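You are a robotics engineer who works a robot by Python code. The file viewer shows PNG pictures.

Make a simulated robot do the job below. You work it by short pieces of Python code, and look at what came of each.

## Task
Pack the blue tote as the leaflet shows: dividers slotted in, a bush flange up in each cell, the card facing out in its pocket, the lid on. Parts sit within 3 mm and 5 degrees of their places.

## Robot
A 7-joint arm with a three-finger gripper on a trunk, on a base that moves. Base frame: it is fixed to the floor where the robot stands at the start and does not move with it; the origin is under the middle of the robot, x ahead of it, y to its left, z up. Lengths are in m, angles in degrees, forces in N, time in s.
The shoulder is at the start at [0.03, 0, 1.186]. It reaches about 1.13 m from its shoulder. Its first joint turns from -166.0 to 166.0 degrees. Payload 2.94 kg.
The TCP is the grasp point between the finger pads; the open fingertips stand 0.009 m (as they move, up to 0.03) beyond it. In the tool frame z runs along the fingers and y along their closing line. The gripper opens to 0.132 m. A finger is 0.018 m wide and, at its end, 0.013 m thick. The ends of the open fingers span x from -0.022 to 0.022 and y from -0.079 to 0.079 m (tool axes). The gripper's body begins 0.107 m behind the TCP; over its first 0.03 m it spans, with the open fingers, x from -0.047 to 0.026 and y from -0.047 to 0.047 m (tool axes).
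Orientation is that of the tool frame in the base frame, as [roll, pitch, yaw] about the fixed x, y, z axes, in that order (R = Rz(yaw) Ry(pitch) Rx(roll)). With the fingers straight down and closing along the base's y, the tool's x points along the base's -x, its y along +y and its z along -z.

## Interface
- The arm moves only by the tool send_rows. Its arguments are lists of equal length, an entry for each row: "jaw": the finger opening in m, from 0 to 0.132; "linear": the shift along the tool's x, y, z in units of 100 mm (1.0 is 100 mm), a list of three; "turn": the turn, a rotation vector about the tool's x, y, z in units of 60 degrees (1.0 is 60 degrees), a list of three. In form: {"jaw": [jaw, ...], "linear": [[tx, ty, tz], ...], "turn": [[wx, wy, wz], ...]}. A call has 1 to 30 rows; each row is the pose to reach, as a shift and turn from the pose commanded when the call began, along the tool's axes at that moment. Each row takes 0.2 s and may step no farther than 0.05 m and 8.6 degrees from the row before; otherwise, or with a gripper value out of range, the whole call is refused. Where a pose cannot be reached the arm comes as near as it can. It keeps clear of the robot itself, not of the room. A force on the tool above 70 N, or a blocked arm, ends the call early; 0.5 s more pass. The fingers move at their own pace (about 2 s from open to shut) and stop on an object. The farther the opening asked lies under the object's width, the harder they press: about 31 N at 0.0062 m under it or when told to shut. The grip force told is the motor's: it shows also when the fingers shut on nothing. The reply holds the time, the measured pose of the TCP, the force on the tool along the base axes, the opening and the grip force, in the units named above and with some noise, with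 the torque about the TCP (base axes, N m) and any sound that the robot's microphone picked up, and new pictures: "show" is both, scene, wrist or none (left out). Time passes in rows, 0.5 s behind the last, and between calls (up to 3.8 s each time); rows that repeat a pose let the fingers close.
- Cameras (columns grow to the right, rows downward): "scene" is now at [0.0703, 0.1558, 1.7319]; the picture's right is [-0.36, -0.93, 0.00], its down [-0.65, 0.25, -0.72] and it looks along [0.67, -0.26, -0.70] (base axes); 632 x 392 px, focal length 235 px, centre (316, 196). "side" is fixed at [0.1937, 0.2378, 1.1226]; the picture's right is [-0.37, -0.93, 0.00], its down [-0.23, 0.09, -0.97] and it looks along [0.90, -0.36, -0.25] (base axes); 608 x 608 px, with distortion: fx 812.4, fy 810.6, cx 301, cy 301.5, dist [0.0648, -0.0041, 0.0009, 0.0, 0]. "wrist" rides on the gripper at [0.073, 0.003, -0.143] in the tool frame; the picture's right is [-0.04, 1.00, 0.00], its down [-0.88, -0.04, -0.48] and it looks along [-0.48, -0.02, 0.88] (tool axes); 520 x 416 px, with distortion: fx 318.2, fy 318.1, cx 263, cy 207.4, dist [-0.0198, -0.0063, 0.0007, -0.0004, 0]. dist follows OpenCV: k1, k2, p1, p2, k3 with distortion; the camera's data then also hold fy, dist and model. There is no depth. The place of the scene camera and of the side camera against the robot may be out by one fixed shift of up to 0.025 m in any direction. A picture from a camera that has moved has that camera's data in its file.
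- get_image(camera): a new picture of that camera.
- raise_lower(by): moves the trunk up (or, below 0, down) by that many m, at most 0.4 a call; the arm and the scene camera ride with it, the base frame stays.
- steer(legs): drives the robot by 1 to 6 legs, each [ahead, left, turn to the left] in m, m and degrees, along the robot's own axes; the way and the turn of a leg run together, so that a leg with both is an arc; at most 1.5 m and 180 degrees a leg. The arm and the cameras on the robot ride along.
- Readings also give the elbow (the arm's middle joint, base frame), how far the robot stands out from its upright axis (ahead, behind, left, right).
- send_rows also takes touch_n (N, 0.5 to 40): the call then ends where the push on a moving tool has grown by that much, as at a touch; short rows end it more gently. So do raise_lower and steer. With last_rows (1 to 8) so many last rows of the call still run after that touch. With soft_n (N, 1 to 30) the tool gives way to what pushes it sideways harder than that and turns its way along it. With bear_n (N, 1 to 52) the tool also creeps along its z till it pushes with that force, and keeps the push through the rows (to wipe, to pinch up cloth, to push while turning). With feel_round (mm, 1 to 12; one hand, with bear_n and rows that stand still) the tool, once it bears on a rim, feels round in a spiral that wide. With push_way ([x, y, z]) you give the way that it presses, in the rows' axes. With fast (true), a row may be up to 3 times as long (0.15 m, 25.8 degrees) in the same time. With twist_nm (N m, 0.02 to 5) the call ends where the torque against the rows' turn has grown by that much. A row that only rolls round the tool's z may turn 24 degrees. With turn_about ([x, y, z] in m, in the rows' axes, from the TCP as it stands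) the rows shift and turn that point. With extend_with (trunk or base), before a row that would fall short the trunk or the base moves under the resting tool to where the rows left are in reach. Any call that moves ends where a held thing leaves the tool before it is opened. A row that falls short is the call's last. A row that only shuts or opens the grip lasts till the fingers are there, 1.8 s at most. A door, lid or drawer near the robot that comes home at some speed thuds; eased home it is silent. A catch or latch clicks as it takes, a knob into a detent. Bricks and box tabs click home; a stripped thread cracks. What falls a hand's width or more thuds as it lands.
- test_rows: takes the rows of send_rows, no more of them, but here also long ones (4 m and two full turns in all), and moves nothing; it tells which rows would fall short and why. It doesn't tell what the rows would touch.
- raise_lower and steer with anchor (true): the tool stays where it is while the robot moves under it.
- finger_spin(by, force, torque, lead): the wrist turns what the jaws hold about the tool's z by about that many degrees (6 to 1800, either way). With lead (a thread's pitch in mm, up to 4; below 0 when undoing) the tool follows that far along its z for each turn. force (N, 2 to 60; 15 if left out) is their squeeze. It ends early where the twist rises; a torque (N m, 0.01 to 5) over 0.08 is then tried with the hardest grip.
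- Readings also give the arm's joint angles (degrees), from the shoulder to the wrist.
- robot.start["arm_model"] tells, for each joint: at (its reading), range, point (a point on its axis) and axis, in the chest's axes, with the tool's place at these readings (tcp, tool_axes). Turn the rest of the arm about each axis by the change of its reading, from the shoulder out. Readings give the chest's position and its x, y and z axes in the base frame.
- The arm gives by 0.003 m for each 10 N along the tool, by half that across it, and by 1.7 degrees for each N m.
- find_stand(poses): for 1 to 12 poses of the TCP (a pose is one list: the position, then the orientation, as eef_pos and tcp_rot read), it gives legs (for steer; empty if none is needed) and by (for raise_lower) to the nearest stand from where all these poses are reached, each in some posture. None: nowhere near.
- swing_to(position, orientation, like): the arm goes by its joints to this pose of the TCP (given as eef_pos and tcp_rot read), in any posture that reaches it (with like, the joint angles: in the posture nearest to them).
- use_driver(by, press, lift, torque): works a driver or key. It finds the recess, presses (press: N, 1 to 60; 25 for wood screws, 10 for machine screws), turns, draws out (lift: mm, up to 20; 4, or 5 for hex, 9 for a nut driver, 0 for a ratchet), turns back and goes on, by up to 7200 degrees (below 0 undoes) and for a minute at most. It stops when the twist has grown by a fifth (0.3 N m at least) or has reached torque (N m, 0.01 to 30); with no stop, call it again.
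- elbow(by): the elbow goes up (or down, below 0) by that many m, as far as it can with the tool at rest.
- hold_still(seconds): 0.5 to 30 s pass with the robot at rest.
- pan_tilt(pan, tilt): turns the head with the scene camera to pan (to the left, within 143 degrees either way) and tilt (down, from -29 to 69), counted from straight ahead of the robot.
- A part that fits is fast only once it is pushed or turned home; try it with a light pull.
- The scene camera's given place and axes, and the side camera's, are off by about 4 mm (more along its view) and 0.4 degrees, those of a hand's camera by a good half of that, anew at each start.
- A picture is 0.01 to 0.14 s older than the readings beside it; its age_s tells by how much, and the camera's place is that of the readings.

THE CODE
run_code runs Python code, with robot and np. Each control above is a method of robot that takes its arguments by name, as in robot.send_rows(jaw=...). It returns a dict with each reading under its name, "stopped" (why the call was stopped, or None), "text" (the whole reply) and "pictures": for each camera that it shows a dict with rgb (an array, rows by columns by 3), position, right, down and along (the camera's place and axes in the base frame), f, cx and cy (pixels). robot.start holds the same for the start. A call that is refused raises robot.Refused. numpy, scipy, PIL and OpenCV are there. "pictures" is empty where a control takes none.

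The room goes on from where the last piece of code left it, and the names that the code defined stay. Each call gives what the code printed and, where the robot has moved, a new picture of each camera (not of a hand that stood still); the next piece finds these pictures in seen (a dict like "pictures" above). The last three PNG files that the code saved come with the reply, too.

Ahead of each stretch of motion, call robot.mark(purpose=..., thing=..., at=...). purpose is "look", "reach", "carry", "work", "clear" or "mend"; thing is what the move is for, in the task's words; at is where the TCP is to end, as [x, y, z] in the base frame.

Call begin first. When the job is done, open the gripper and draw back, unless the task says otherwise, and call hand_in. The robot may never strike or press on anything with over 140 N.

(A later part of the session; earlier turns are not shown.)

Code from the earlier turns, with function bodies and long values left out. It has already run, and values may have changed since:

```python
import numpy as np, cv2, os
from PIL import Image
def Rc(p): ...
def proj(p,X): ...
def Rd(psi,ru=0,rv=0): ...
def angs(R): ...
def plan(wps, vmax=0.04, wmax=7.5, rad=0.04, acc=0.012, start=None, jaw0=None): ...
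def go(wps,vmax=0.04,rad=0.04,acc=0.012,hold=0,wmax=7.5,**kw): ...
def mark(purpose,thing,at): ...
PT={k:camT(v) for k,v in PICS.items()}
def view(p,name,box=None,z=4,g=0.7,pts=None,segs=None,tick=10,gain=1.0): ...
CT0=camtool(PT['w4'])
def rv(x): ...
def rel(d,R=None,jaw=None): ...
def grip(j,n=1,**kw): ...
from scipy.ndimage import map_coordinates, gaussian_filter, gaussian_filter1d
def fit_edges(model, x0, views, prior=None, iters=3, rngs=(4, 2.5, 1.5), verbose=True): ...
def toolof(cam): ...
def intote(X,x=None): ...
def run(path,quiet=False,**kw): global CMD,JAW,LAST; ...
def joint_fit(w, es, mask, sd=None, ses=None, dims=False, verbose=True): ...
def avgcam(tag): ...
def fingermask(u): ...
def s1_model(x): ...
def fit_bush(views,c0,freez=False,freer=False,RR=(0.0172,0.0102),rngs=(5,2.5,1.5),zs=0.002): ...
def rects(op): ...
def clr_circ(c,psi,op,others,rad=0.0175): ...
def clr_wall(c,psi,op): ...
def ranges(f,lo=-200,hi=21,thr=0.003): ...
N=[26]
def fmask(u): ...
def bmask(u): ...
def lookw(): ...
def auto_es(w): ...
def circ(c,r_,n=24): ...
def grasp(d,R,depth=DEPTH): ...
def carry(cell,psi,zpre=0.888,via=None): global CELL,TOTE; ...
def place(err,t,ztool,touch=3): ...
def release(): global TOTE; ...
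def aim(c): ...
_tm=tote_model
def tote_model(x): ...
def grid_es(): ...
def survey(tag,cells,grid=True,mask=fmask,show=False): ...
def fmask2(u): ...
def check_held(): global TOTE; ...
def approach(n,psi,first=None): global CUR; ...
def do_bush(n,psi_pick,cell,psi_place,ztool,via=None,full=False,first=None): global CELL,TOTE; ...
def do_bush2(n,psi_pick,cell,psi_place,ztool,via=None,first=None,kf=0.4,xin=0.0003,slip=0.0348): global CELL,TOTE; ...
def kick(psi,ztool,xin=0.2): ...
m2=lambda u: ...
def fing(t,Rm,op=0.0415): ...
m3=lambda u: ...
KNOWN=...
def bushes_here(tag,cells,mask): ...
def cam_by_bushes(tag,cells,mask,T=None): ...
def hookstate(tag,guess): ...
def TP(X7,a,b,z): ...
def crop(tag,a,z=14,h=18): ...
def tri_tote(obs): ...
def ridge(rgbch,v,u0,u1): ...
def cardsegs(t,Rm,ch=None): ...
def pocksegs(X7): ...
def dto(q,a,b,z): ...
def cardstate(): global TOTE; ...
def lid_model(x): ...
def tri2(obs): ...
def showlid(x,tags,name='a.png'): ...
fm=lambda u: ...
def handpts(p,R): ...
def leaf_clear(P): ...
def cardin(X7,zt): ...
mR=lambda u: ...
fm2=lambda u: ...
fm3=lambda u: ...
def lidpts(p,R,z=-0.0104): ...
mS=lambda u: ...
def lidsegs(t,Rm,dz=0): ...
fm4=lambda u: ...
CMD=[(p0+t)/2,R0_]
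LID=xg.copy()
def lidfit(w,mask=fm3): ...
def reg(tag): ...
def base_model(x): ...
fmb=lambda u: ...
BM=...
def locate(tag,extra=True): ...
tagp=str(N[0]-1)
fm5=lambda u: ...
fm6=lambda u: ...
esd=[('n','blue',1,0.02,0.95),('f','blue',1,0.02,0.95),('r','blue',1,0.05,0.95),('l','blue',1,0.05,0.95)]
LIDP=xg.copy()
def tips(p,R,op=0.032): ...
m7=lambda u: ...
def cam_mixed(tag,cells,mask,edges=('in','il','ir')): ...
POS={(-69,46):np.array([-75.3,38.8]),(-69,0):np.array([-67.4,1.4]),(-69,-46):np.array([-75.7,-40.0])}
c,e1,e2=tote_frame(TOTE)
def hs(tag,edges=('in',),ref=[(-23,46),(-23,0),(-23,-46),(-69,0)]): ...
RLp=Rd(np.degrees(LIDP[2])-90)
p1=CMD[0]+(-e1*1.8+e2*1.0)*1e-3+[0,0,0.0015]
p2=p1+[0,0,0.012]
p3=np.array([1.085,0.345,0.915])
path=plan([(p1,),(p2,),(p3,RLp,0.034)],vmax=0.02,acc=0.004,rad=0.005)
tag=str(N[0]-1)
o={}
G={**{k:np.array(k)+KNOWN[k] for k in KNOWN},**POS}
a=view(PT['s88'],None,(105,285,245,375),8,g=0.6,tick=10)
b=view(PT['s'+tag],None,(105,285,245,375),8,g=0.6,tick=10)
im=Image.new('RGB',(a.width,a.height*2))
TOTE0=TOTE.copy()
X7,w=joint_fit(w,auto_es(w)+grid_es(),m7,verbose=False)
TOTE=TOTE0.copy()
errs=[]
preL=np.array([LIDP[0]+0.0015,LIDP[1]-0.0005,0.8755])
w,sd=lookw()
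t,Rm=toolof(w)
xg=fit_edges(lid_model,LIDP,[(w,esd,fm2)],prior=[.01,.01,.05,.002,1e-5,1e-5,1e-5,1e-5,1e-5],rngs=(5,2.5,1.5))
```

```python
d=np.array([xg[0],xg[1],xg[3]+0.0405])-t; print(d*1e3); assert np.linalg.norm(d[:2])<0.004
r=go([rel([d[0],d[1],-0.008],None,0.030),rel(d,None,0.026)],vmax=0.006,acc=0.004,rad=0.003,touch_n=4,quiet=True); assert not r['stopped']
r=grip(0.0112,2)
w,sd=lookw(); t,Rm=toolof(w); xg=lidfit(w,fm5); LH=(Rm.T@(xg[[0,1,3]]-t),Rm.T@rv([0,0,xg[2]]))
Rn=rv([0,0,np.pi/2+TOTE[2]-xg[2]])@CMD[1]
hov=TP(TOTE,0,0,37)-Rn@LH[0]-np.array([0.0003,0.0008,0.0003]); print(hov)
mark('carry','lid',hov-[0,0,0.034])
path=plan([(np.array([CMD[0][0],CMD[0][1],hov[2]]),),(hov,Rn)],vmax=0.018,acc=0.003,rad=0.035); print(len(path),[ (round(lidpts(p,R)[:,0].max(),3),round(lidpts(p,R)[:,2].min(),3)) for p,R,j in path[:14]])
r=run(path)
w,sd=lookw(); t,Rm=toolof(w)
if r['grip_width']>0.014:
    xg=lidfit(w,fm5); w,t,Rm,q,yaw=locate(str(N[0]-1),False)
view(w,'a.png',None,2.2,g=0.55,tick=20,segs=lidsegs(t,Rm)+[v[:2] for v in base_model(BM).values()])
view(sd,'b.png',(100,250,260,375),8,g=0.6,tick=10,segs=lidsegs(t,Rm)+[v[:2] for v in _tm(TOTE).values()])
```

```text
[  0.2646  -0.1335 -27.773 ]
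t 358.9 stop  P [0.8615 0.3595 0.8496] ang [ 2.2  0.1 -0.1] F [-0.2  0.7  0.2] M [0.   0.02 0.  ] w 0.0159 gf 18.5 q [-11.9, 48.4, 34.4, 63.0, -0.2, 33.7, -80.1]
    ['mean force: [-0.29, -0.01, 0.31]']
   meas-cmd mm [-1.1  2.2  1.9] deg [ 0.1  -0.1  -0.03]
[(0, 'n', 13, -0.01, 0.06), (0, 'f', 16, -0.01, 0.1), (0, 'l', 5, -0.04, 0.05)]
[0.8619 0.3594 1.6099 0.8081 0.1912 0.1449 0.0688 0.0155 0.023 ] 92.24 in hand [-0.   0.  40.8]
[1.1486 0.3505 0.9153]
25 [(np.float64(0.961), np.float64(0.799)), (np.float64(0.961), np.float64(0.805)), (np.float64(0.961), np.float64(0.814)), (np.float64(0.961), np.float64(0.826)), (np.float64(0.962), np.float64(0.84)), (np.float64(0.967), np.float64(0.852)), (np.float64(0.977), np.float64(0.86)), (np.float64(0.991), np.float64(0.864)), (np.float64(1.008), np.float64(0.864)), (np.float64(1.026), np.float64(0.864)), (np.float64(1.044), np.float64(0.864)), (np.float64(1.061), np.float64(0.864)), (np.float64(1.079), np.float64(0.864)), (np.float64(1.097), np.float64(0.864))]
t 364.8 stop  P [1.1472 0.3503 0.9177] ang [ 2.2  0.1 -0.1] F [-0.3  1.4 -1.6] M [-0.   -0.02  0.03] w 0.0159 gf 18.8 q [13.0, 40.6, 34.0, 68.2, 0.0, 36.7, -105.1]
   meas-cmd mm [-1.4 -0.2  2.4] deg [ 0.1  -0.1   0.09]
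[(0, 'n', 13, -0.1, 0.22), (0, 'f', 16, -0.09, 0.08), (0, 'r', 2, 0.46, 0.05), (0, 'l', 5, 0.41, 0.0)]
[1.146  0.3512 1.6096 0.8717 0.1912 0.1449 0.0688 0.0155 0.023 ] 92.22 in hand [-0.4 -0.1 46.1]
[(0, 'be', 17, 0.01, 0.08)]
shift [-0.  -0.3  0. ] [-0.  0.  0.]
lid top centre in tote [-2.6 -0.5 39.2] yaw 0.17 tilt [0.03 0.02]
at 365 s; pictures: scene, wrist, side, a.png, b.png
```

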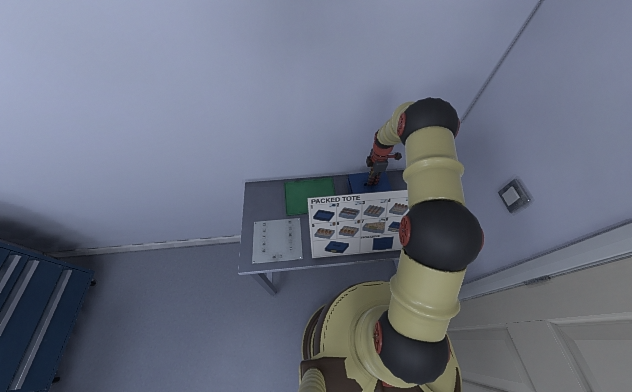

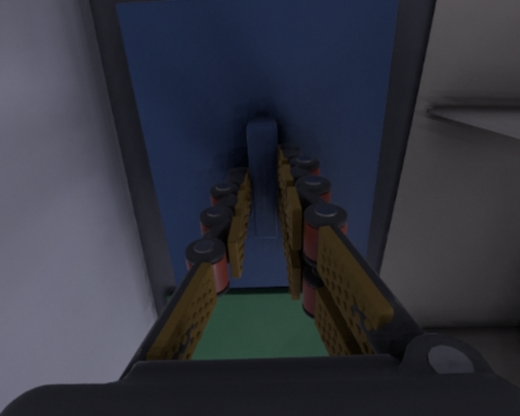

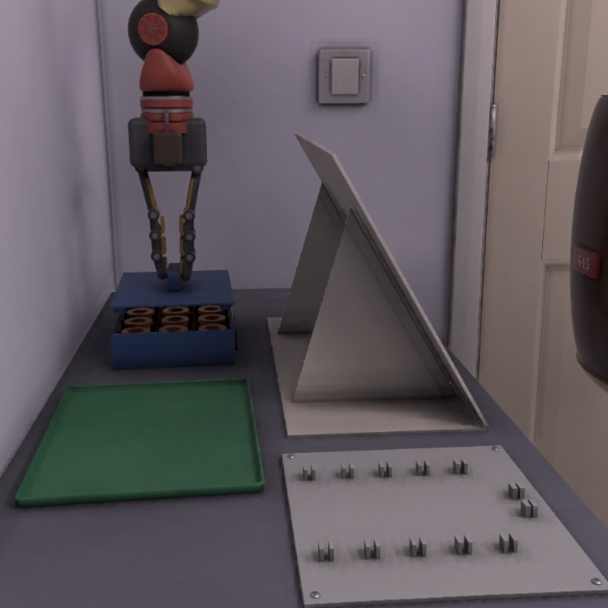

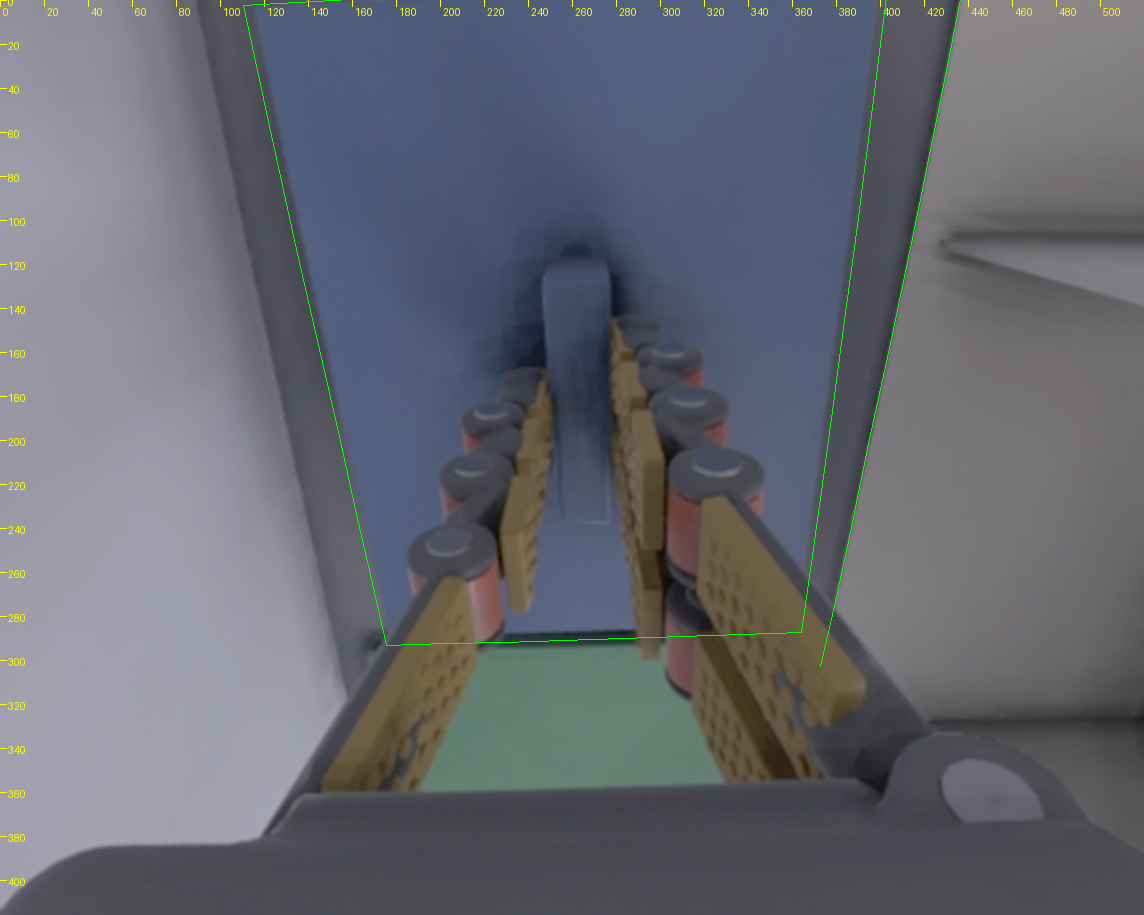

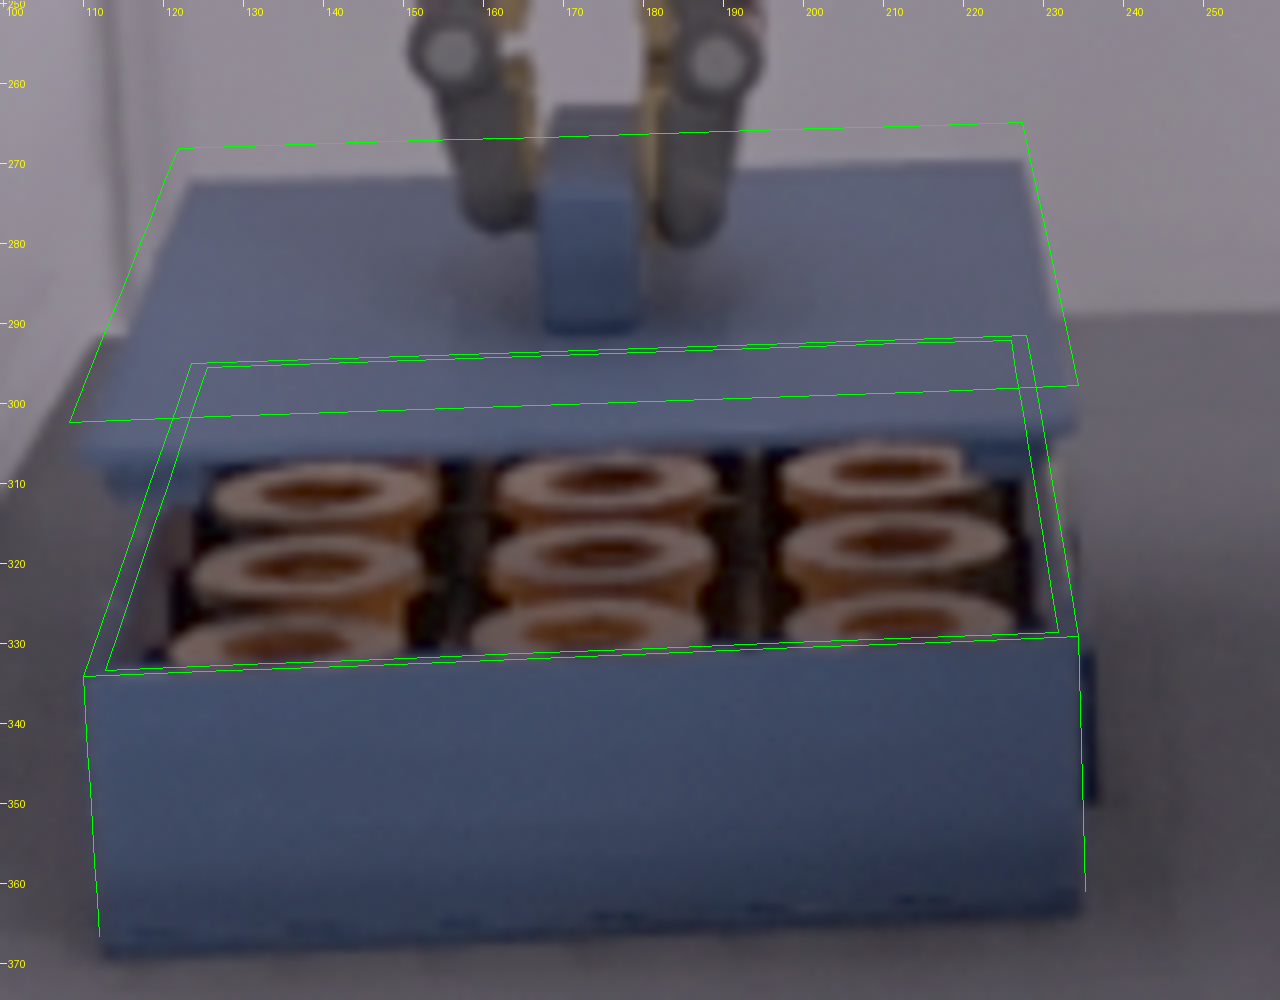

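```python
tagh=str(N[0]-1)
cand=[k[1:] for k in PT if k.startswith('w') and k[1:].isdigit() and int(k[1:])>=94]
print([(k,toolof(avgcam(k))[0].round(3).tolist()) for k in cand])
def lm(tag,w):
    L=gaussian_filter(w['rgb'].astype(float)[...,1],0.6); out={}
    # tray floor edge (dark to green, going down the picture), near fin foot (dark line), far fin foot (dark line)
    def scan(X0,X1,kind):
        us=[]
        for s in np.linspace(0,1,15):
            X=X0+(X1-X0)*s; ds=np.arange(-0.012,0.012,0.0001); uv=proj(w,X+np.outer(ds,[1,0,0]))
            if uv[:,0].max()>516 or uv[:,1].max()>352 or uv[:,1].min()<2: continue
            p=map_coordinates(L,[uv[:,1],uv[:,0]],order=3); g=np.gradient(p)
            i=np.argmin(g) if kind=='fall' else np.argmax(g)
            us.append(X[0]+ds[i])
        return (np.median(us)*1e3).round(1) if us else None,(np.std(us)*1e3).round(1) if us else None
    out['tray']=scan(np.array([0.972,0.33,0.7973]),np.array([0.971,0.37,0.7973]),'fall')
    out['finF']=scan(np.array([1.19,0.20,0.7963]),np.array([1.19,0.16,0.7963]),'fall')
    out['finN']=scan(np.array([0.912,0.16,0.7963]),np.array([0.912,0.10,0.7963]),'fall')
    print(tag,out)
for k in [tagp,'97','98']:
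    ww,*_=locate(k,False); lm(k,ww)
lm(tagh,w)
```

```text
[('94', [1.354, 0.256, 0.904]), ('95', [1.192, 0.353, 0.899]), ('96', [1.148, 0.353, 0.897]), ('97', [1.166, 0.357, 0.908]), ('98', [1.168, 0.358, 0.915]), ('99', [0.86, 0.358, 0.848]), ('100', [1.078, 0.41, 0.898]), ('101', [1.082, 0.419, 0.873]), ('102', [1.082, 0.42, 0.873]), ('103', [1.077, 0.332, 0.881]), ('104', [1.088, 0.324, 0.873]), ('105', [1.081, 0.345, 0.916]), ('106', [0.861, 0.358, 0.876]), ('107', [0.862, 0.359, 0.849]), ('108', [1.146, 0.351, 0.918])]
[(0, 'be', 15, -0.01, 0.07), (0, 'bf', 15, 0.01, 0.11)]
shift [ 2.6  0.2 -0. ] [ 0.   -0.01  0.  ]
lid top centre in tote [45.5  0.5 20.8] yaw 0.28 tilt [0.14 0.06]
95 {'tray': (np.float64(973.7), np.float64(0.3)), 'finF': (np.float64(1192.6), np.float64(8.4)), 'finN': (None, None)}
[(0, 'be', 14, 0.0, 0.06), (0, 'bf', 13, 0.01, 0.05)]
shift [ 3.   0.5 -0. ] [ 0.   -0.01  0.01]
lid top centre in tote [20.5  5.5 29.1] yaw 4.15 tilt [0.16 0.2 ]
97 {'tray': (np.float64(974.4), np.float64(0.4)), 'finF': (np.float64(1179.9), np.float64(6.6)), 'finN': (None, None)}
[(0, 'be', 16, 0.0, 0.07), (0, 'bf', 15, 0.0, 0.07)]
shift [2.  0.1 0. ] [ 0.   -0.    0.03]
lid top centre in tote [21.1  6.3 36.6] yaw 3.88 tilt [0.07 0.27]
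98 {'tray': (np.float64(974.5), np.float64(0.6)), 'finF': (np.float64(1194.3), np.float64(6.9)), 'finN': (None, None)}
108 {'tray': (np.float64(972.8), np.float64(0.4)), 'finF': (np.float64(1178.4), np.float64(7.1)), 'finN': (np.float64(908.4), np.float64(3.4))}
at 365 s; pictures: none, as the robot has not moved
```

```python
def rect(w,u0=1.165,u1=1.215,v0=0.185,v1=0.222,z=0.7963,st=0.0001):
    uu,vv=np.meshgrid(np.arange(u0,u1,st),np.arange(v0,v1,st)); uv=proj(w,np.c_[uu.ravel(),vv.ravel(),np.full(uu.size,z)])
    return map_coordinates(w['rgb'].astype(float).mean(2),[uv[:,1],uv[:,0]],order=3).reshape(uu.shape)
import io,contextlib
with contextlib.redirect_stdout(io.StringIO()): LW={k:locate(k,False)[0] for k in ['95','97','98']}
ims=[rect(LW[k]) for k in ['95','97','98']]+[rect(w)]
ims=[(i-i.mean())/i.std() for i in ims]
import cv2
for k in range(3):
    tpl=ims[k][150:330,120:380].astype(np.float32); res=cv2.matchTemplate(ims[3].astype(np.float32),tpl,cv2.TM_CCOEFF_NORMED); j,i=np.unravel_index(res.argmax(),res.shape); print('now - ref: du',(i-120)*0.1,'dv',(j-150)*0.1,res.max().round(2))
big=np.vstack([np.hstack(ims[:2]),np.hstack(ims[2:])]); Image.fromarray(np.clip(160+big*35,0,255).astype(np.uint8)).save('a.png')
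print(PT['w108']['tool'][0],PT['w108']['position']-Rc(PT['w108'])@CT0[1].T@CT0[0])
```

```text
now - ref: du -2.2 dv -0.5 0.99
now - ref: du -2.3000000000000003 dv -1.0 0.99
now - ref: du -2.5 dv -0.30000000000000004 0.99
[1.1472 0.3503 0.9177] [1.1453 0.3517 0.9179]
at 365 s; pictures: a.png
```

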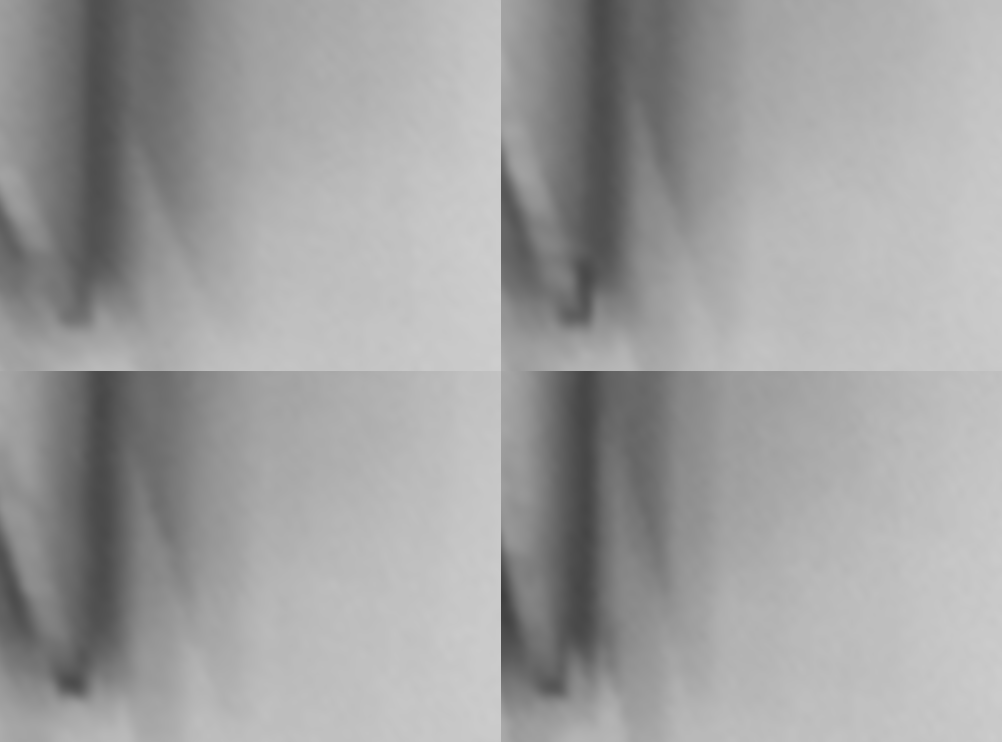

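```python
LH=(np.array([-0.0004,-0.0001,0.0461]),LH[1]); q=np.array([-0.7,-0.6,33.8])
Rn=rv([0,0,np.radians(-0.1)])@CMD[1]
r=go([rel(dto(q,0,0,26),Rn),rel(dto(q,0,0,13))],vmax=0.004,acc=0.002,rad=0.003,touch_n=3,quiet=True)
if not r['stopped']: r=go([rel([0,0,-0.0125])],vmax=0.002,acc=0.002,touch_n=3)
print(r['text'][-300:])
w,sd=lookw(); t,Rm=toolof(w); xg=lidfit(w,fm5); w,t,Rm,q,yaw=locate(str(N[0]-1),False)
view(sd,'b.png',(100,250,260,375),8,g=0.6,tick=10)
```

```text
t 368.8 stop stopped in row 7: the force on the tool changed by as much as was aske P [1.1474 0.3517 0.8866] ang [ 2.1   0.01 -0.2 ] F [ 0.   0.5 -0.6] M [-0.07 -0.08 -0.06] w 0.0159 gf 18.3 q [13.0, 44.0, 34.2, 66.2, -0.3, 35.3, -104.8]
   meas-cmd mm [-1.9  0.6  1.3] deg [ 0.01 -0.2   0.09]
position: [0.8631, -0.5964, 1.304]
chest axes: [[0.2913, 0.9566, -0.006], [-0.9566, 0.2913, 0.0002], [0.002, 0.0057, 1.0]]
head pan, tilt: [-5.1, 58.0]
stopped in row 7: the force on the tool changed by as much as was asked; the commanded pose now lies on the row's line, as far along as the tool got
[(0, 'n', 13, -0.01, 0.1), (0, 'f', 16, -0.01, 0.08), (0, 'r', 1, 0.1, 0.0), (0, 'l', 5, 0.09, 0.1)]
[1.1468 0.3524 1.6071 0.8402 0.1912 0.1449 0.0688 0.0155 0.023 ] 92.08 in hand [-0.1 -0.  46.1]
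[(0, 'be', 16, -0.0, 0.06)]
shift [-0.  -0.7  0. ] [-0.    0.    0.02]
lid top centre in tote [-2.4  0.5  2.5] yaw 0.06 tilt [-0.1   0.15]
at 369 s; pictures: scene, wrist, side, b.png
```

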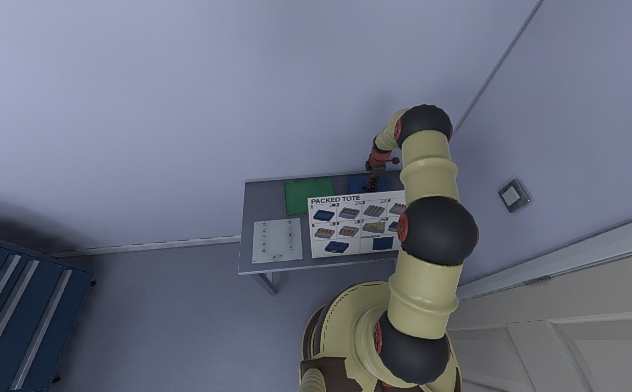

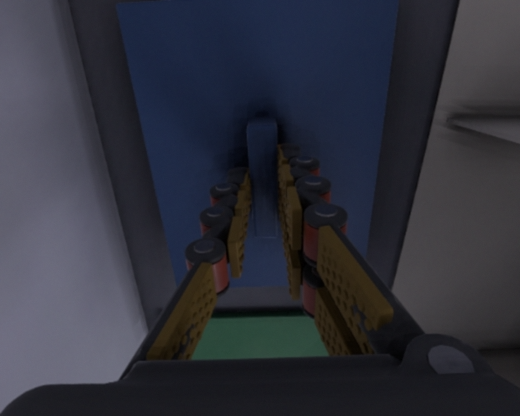

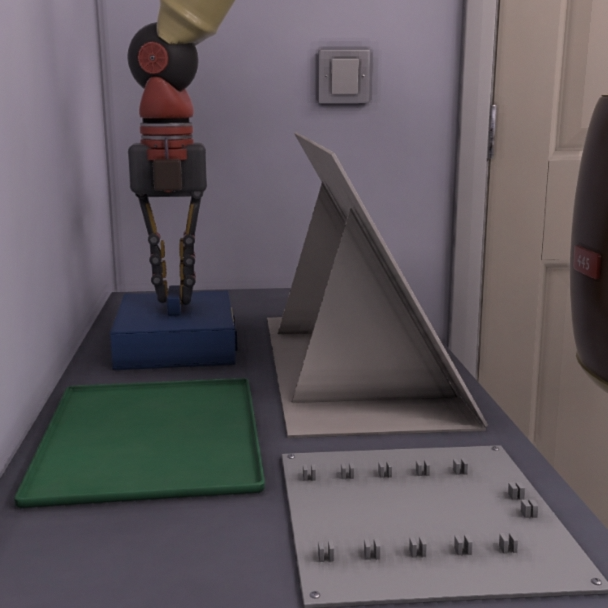

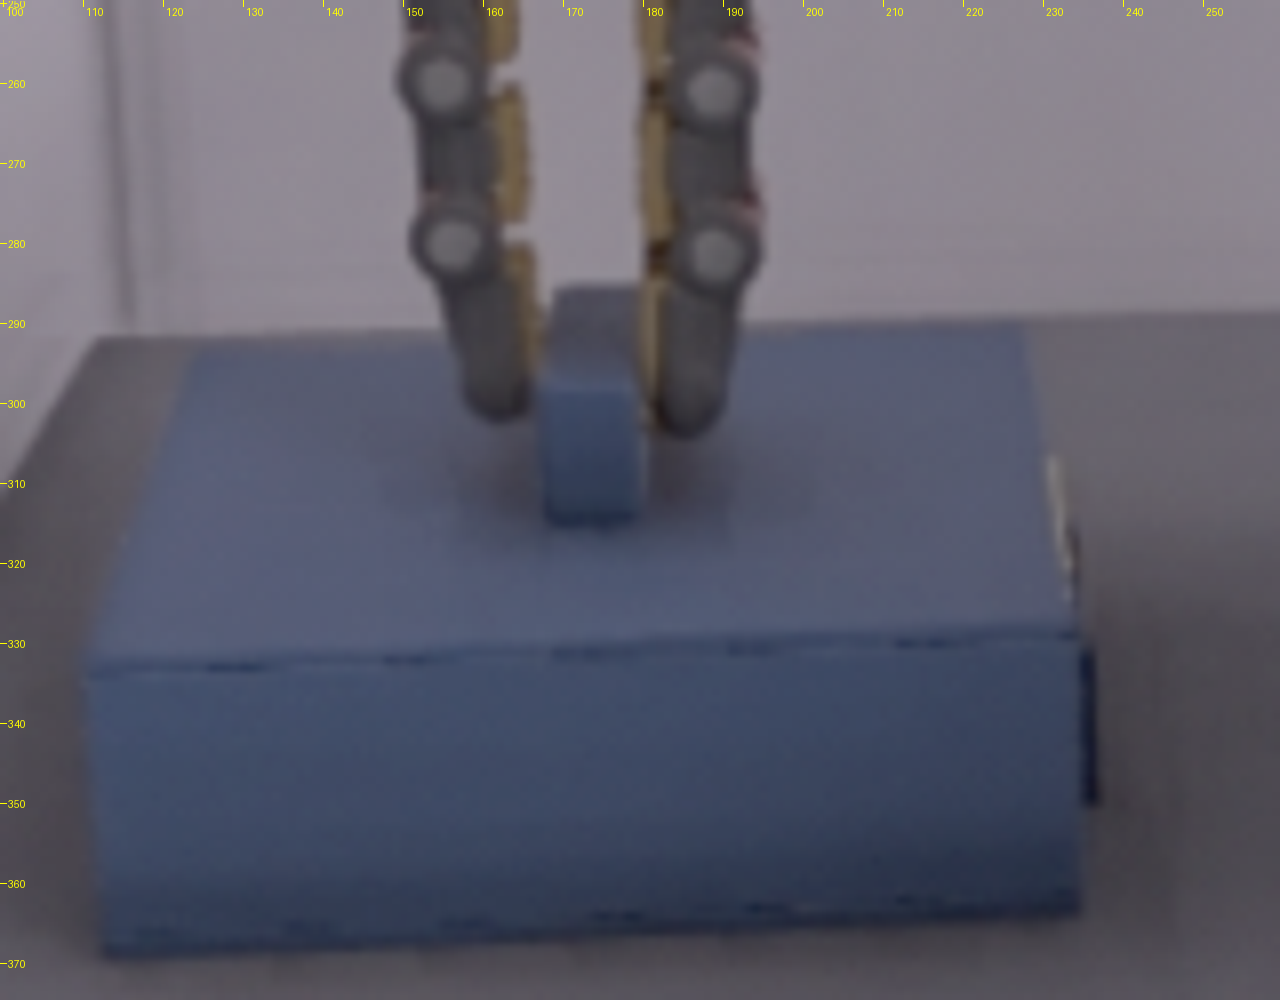

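```python
mark('work','lid',CMD[0]-[0,0,0.001]); zc0=CMD[0][2]; ts=t.copy()
r=go([rel([0,0,-0.0062])],vmax=0.0015,acc=0.0015,hold=2)
print(r['text'][-200:])
w,sd=lookw(); t,Rm=toolof(w); xg=lidfit(w,fm5); print('tool sank',((t-ts)*1e3).round(1))
view(sd,'b.png',(100,270,260,375),8,g=0.6,tick=10)
```

```text
t 370.3 stop  P [1.1474 0.3517 0.8865] ang [ 2.1   0.01 -0.2 ] F [-1.4 -5.8 13.8] M [-0.17  0.03 -0.02] w 0.0159 gf 18.4 q [12.9, 44.6, 34.0, 65.6, -0.3, 35.6, -104.7]
    ['mean force: [-2.76, -3.93, 13.06]']
   meas-cmd mm [-1.9  0.6  7.4] deg [ 0.01 -0.2   0.09]
tands out: [0.737, 0.302, 0.273, 0.27]
chest position: [0.8609, -0.5987, 1.3049]
chest axes: [[0.2913, 0.9566, -0.0037], [-0.9566, 0.2913, -0.0002], [0.0009, 0.0036, 1.0]]
head pan, tilt: [-5.1, 58.0]
[(0, 'n', 13, 0.0, 0.1), (0, 'f', 16, -0.0, 0.08), (0, 'r', 1, 0.03, 0.0), (0, 'l', 5, -0.0, 0.12)]
[1.1469 0.3524 1.6068 0.8401 0.1912 0.1449 0.0688 0.0155 0.023 ] 92.07 in hand [-0.1 -0.  46.1]
tool sank [ 0.   0.8 -0.1]
at 370 s; pictures: scene, wrist, side, b.png
```

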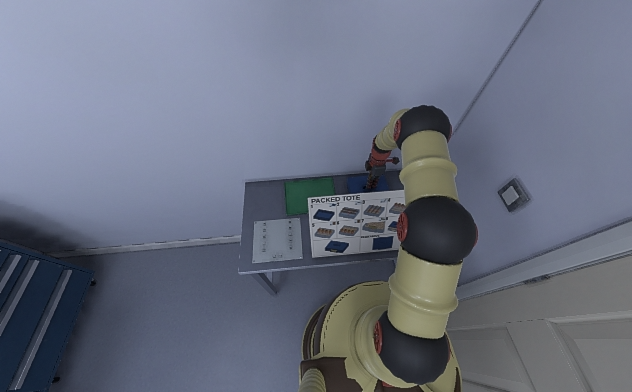

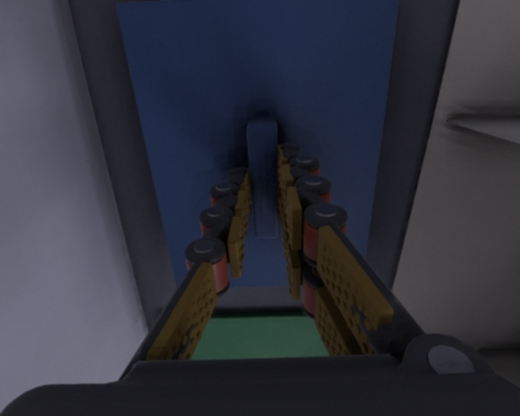

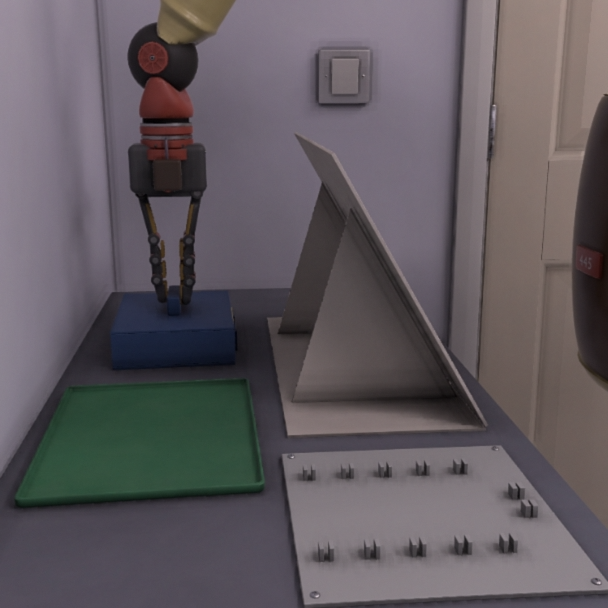

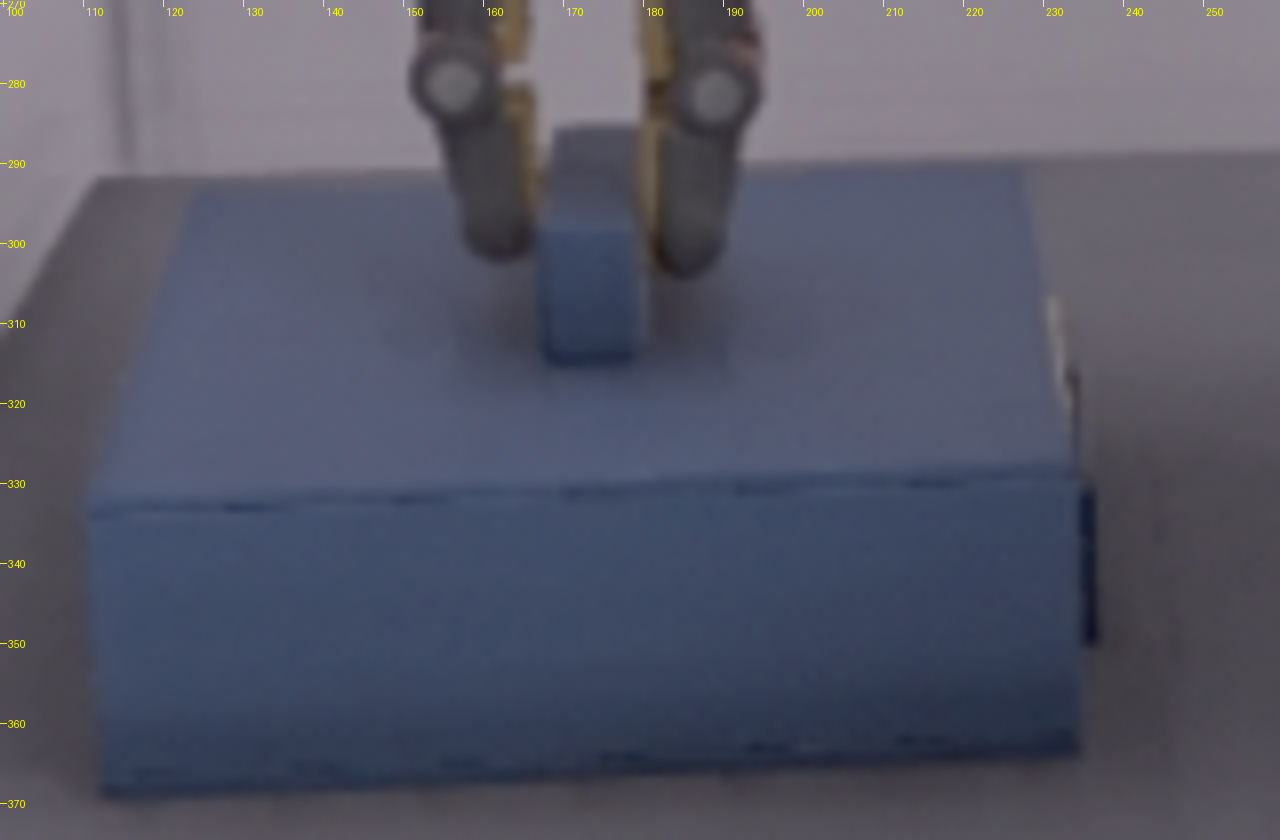

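```python
r=go([rel([0,0,-0.006])],vmax=0.002,acc=0.002,hold=1)
print([l for l in r['text'].split('\n') if 'sound' in l or 'click' in l or 'stopped' in l])
w,sd=lookw(); t,Rm=toolof(w); xg=lidfit(w,fm5); print('tool sank',((t-ts)*1e3).round(1)); slid=0.0461-(Rm.T@(xg[[0,1,3]]-t))[2]; print('slid in grip',slid*1e3)
r=go([(np.r_[CMD[0][:2],zc0-slid+0.0005],)],vmax=0.003,acc=0.003,hold=2)
print([l for l in r['text'].split('\n') if 'sound' in l or 'click' in l or 'stopped' in l])
w,sd=lookw(); t,Rm=toolof(w); xg=lidfit(w,fm5); print('tool moved',((t-ts)*1e3).round(1))
view(sd,'b.png',(100,270,260,375),8,g=0.6,tick=10)
```

```text
t 371.4 stop  P [1.1462 0.3513 0.8857] ang [ 2.   -0.19 -0.21] F [-1.1 -9.2 25. ] M [-0.31 -0.   -0.04] w 0.0159 gf 19.1 q [12.9, 45.3, 33.6, 65.0, -0.3, 36.1, -104.8]
   meas-cmd mm [-3.1  0.1 12.6] deg [-0.19 -0.21 -0.01]
[]
[(0, 'n', 13, 0.0, 0.08), (0, 'f', 16, 0.01, 0.07), (0, 'l', 5, 0.06, 0.17)]
[1.1466 0.3519 1.6071 0.8407 0.1912 0.1449 0.0688 0.0155 0.023 ] 92.08 in hand [-0.1  0.  45.6]
tool sank [-0.3  0.4 -0.1]
slid in grip 0.4994661479191323
t 373.1 stop  P [1.1477 0.3509 0.8874] ang [2.1 0.1 0. ] F [-0.4 -0.7 -2.3] M [-0.03  0.05 -0.04] w 0.0159 gf 18.5 q [13.1, 43.8, 34.3, 66.3, 0.1, 35.1, -105.2]
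    ['mean force: [-0.18, 0.41, -0.54]']
   meas-cmd mm [-1.6 -0.3  2.1] deg [0.1  0.   0.09]
[]
[(0, 'n', 13, -0.0, 0.13), (0, 'f', 16, 0.01, 0.08), (0, 'r', 1, 0.19, 0.0), (0, 'l', 5, 0.11, 0.12)]
[1.1473 0.3516 1.6058 0.8419 0.1912 0.1449 0.0688 0.0155 0.023 ] 92.01 in hand [-0.2 -0.1 45.3]
tool moved [ 0.7 -0.2  0.8]
at 373 s; pictures: scene, wrist, side, b.png
```

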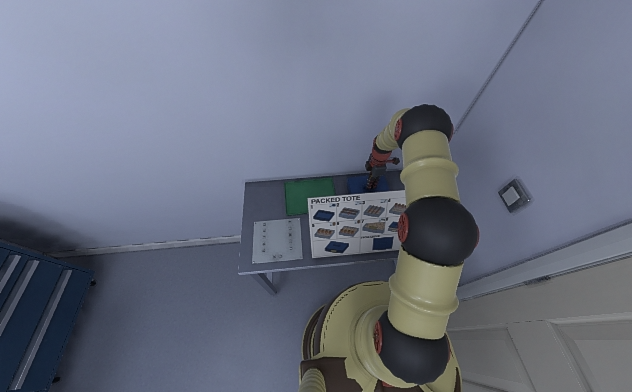

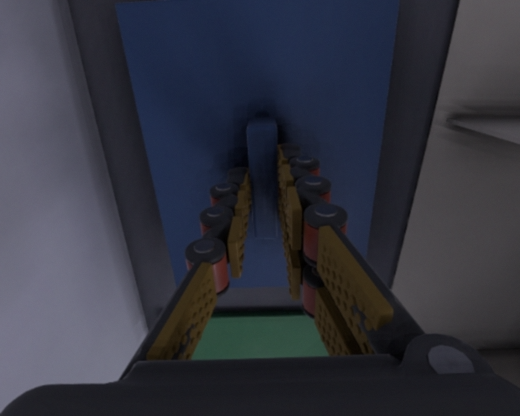

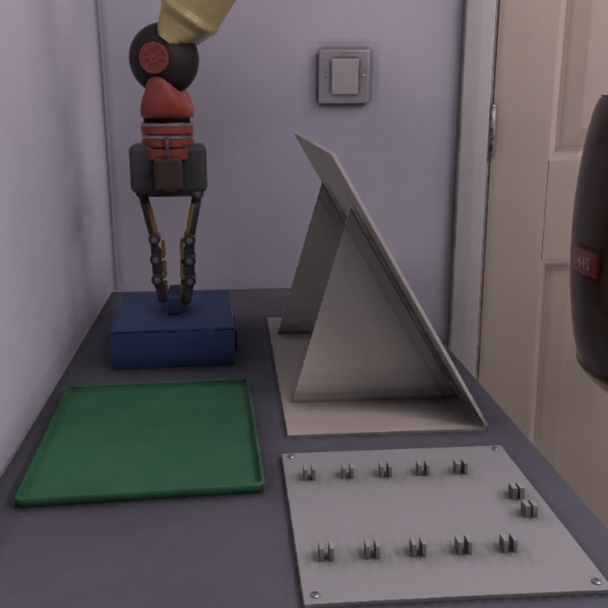

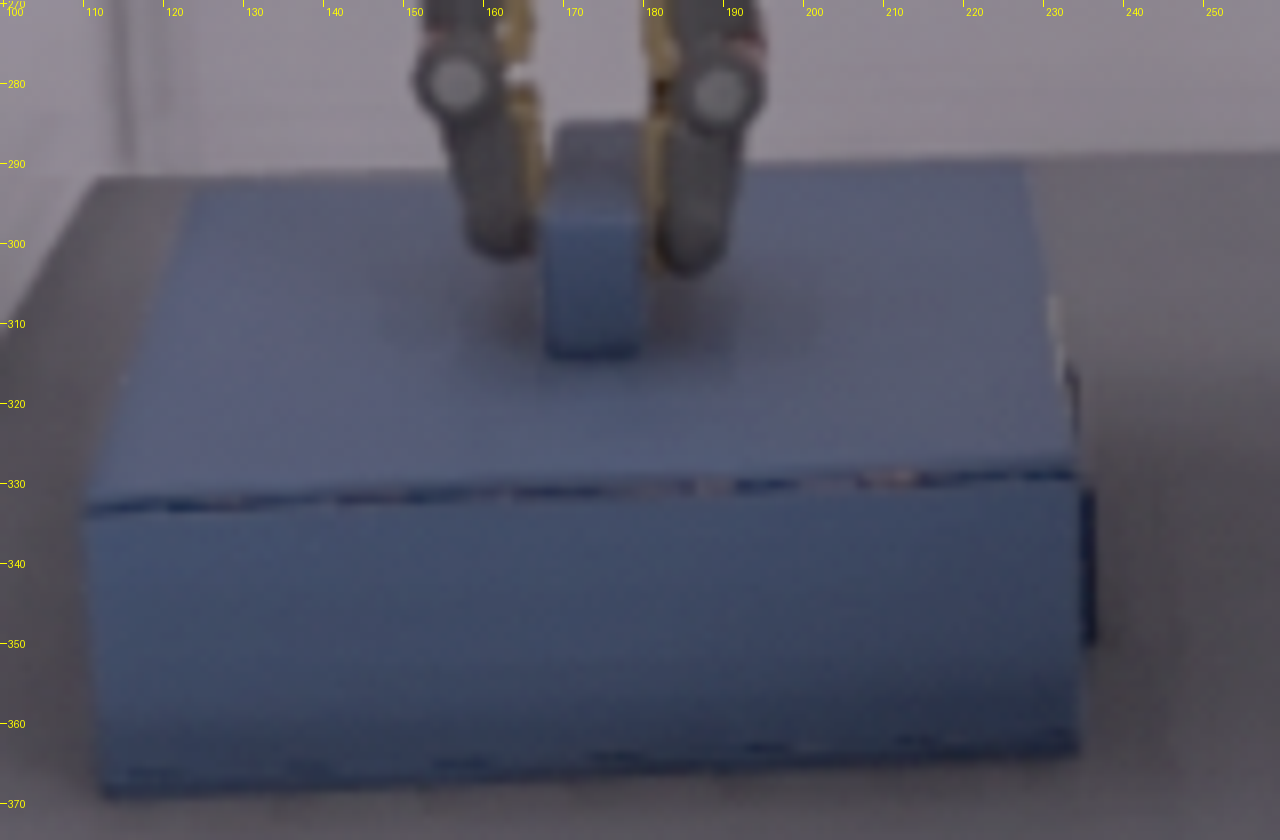

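```python
r=go([rel([0,0,-0.0018])],vmax=0.001,acc=0.001)
end=np.array([1.09,0.345,0.99]); mark('clear','lid',end)
grip(0.03,1,quiet=True)
path=plan([(CMD[0]+[0,0,0.045],None,0.05),(end,None,0.08)],vmax=0.025,acc=0.007,rad=0.025)
print(min(leaf_clear(handpts(p,R)) for p,R,j in path))
r=run(path)
w,sd=lookw(); t,Rm=toolof(w)
view(sd,'b.png',(100,270,260,375),8,g=0.6,tick=10)
x1=LID.copy(); x1[[0,1,3]]=TP(TOTE,-2.4,0,2.7); x1[2]=np.pi/2+TOTE[2]
view(w,'a.png',None,2.2,g=0.55,tick=20,segs=[v[:2] for k,v in lid_model(x1).items() if k in 'nfrl'])
```

```text
t 373.7 stop  P [1.148  0.3501 0.886 ] ang [ 2.2  0.  -0.1] F [ 0.5 -0.7  1.1] M [-0.09 -0.21 -0.03] w 0.0159 gf 18.7 q [13.0, 44.1, 34.2, 66.2, -0.1, 35.2, -105.0]
   meas-cmd mm [-1.3 -1.   2.5] deg [ 0.   -0.1   0.19]
0.10859731035914341
t 376.7 stop  P [1.0867 0.3451 0.9898] ang [2.1  0.2  0.01] F [-0.6 -0.2 -0.6] M [-0.    0.01 -0.02] w 0.0798 gf 0.0 q [8.0, 31.9, 33.6, 74.0, 0.1, 40.1, -100.0]
   meas-cmd mm [-3.3  0.1 -0.2] deg [0.2  0.01 0.09]
at 377 s; pictures: scene, wrist, side, b.png, a.png
```

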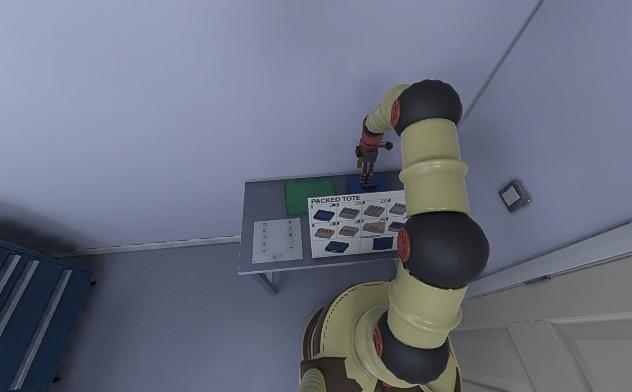

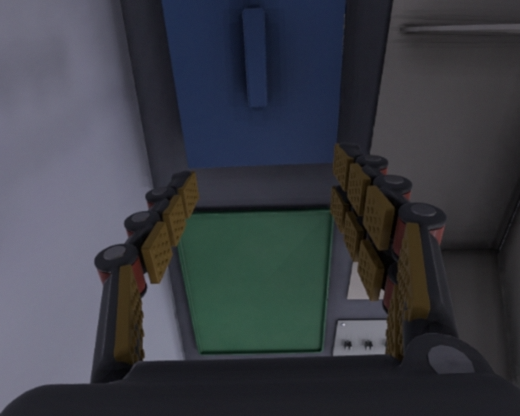

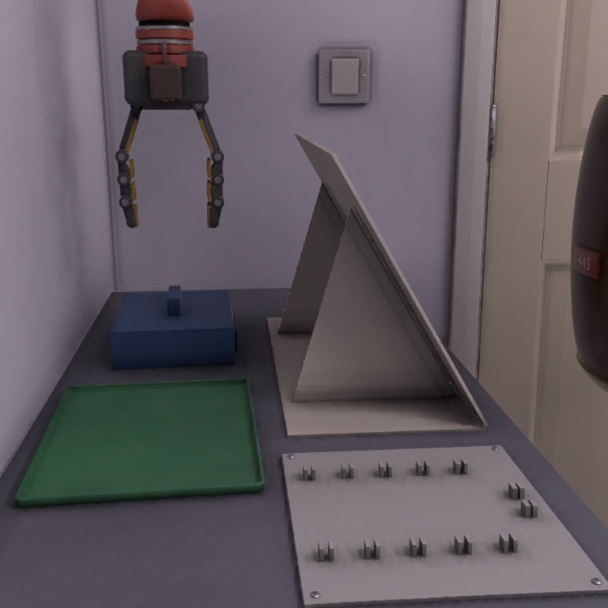

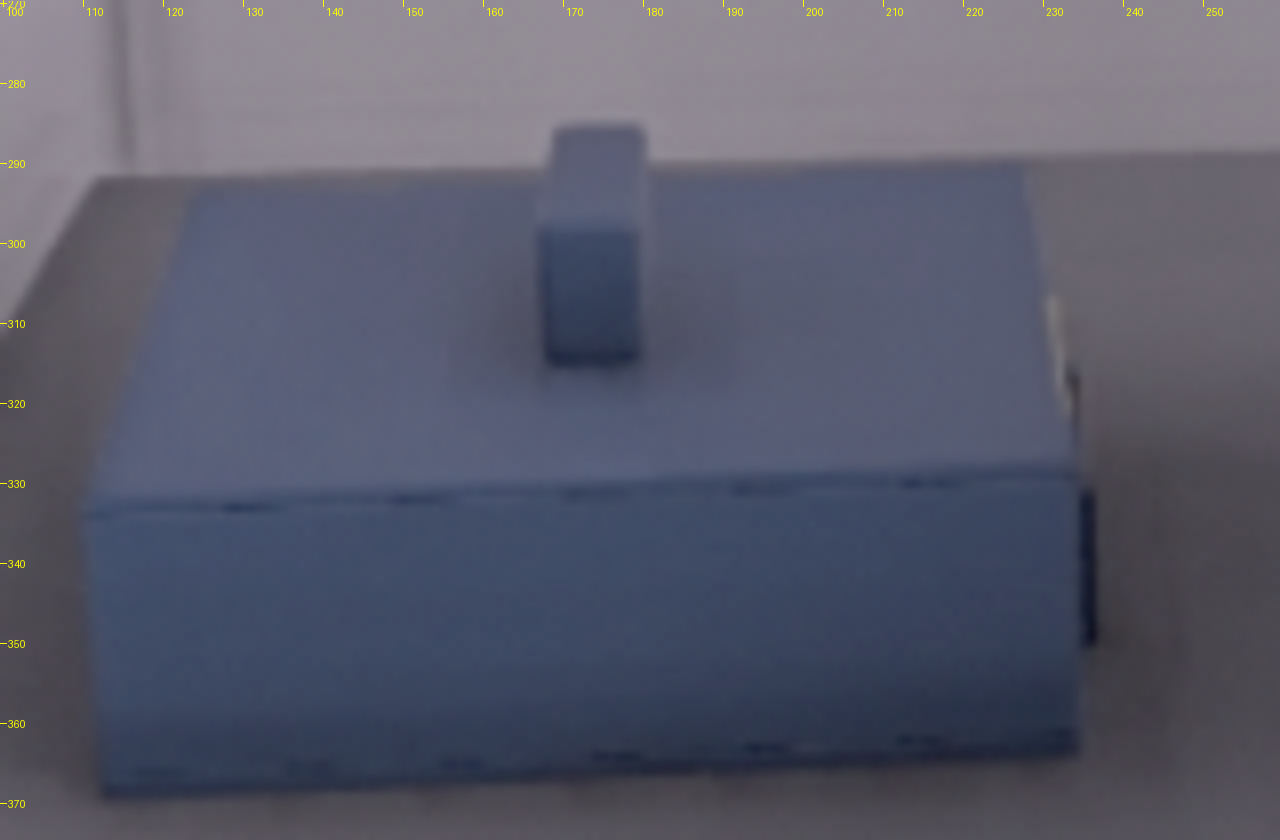

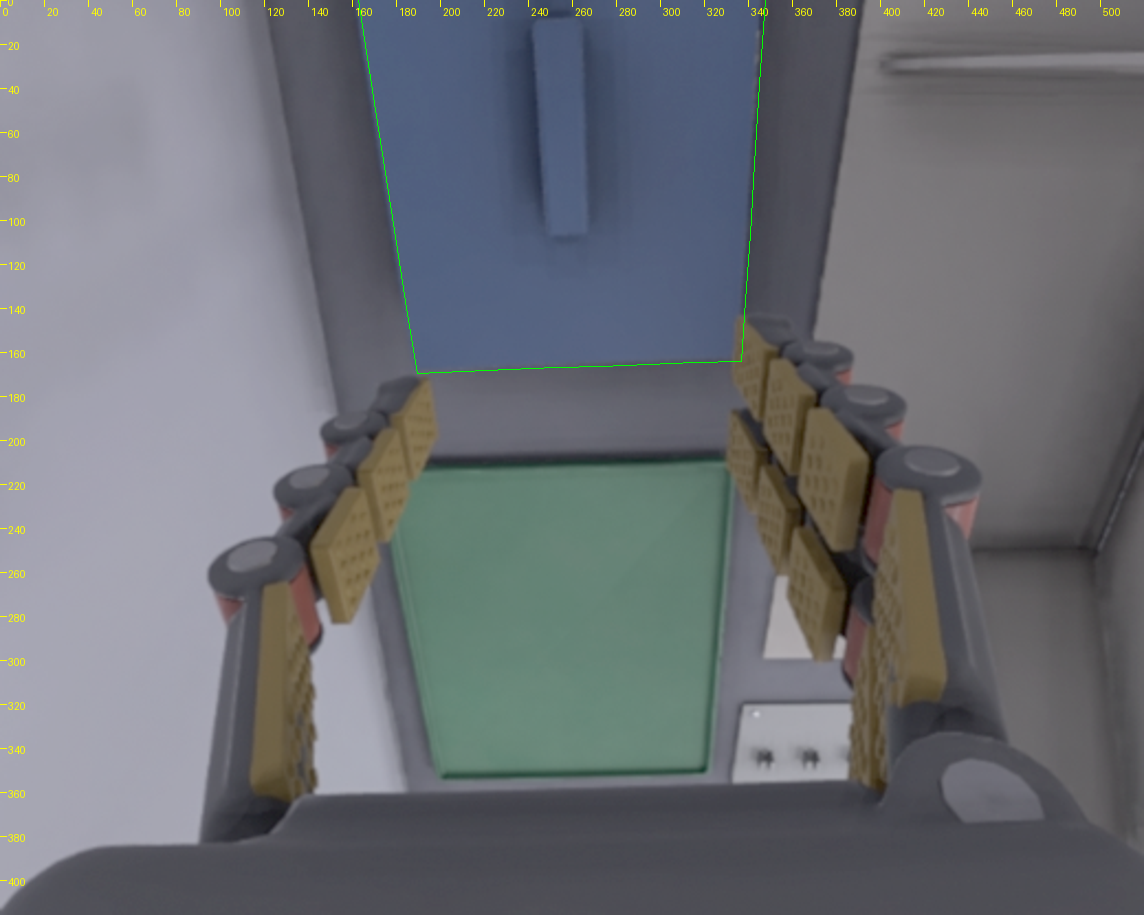

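Request:
hand_in()

```text
Handed in.
```

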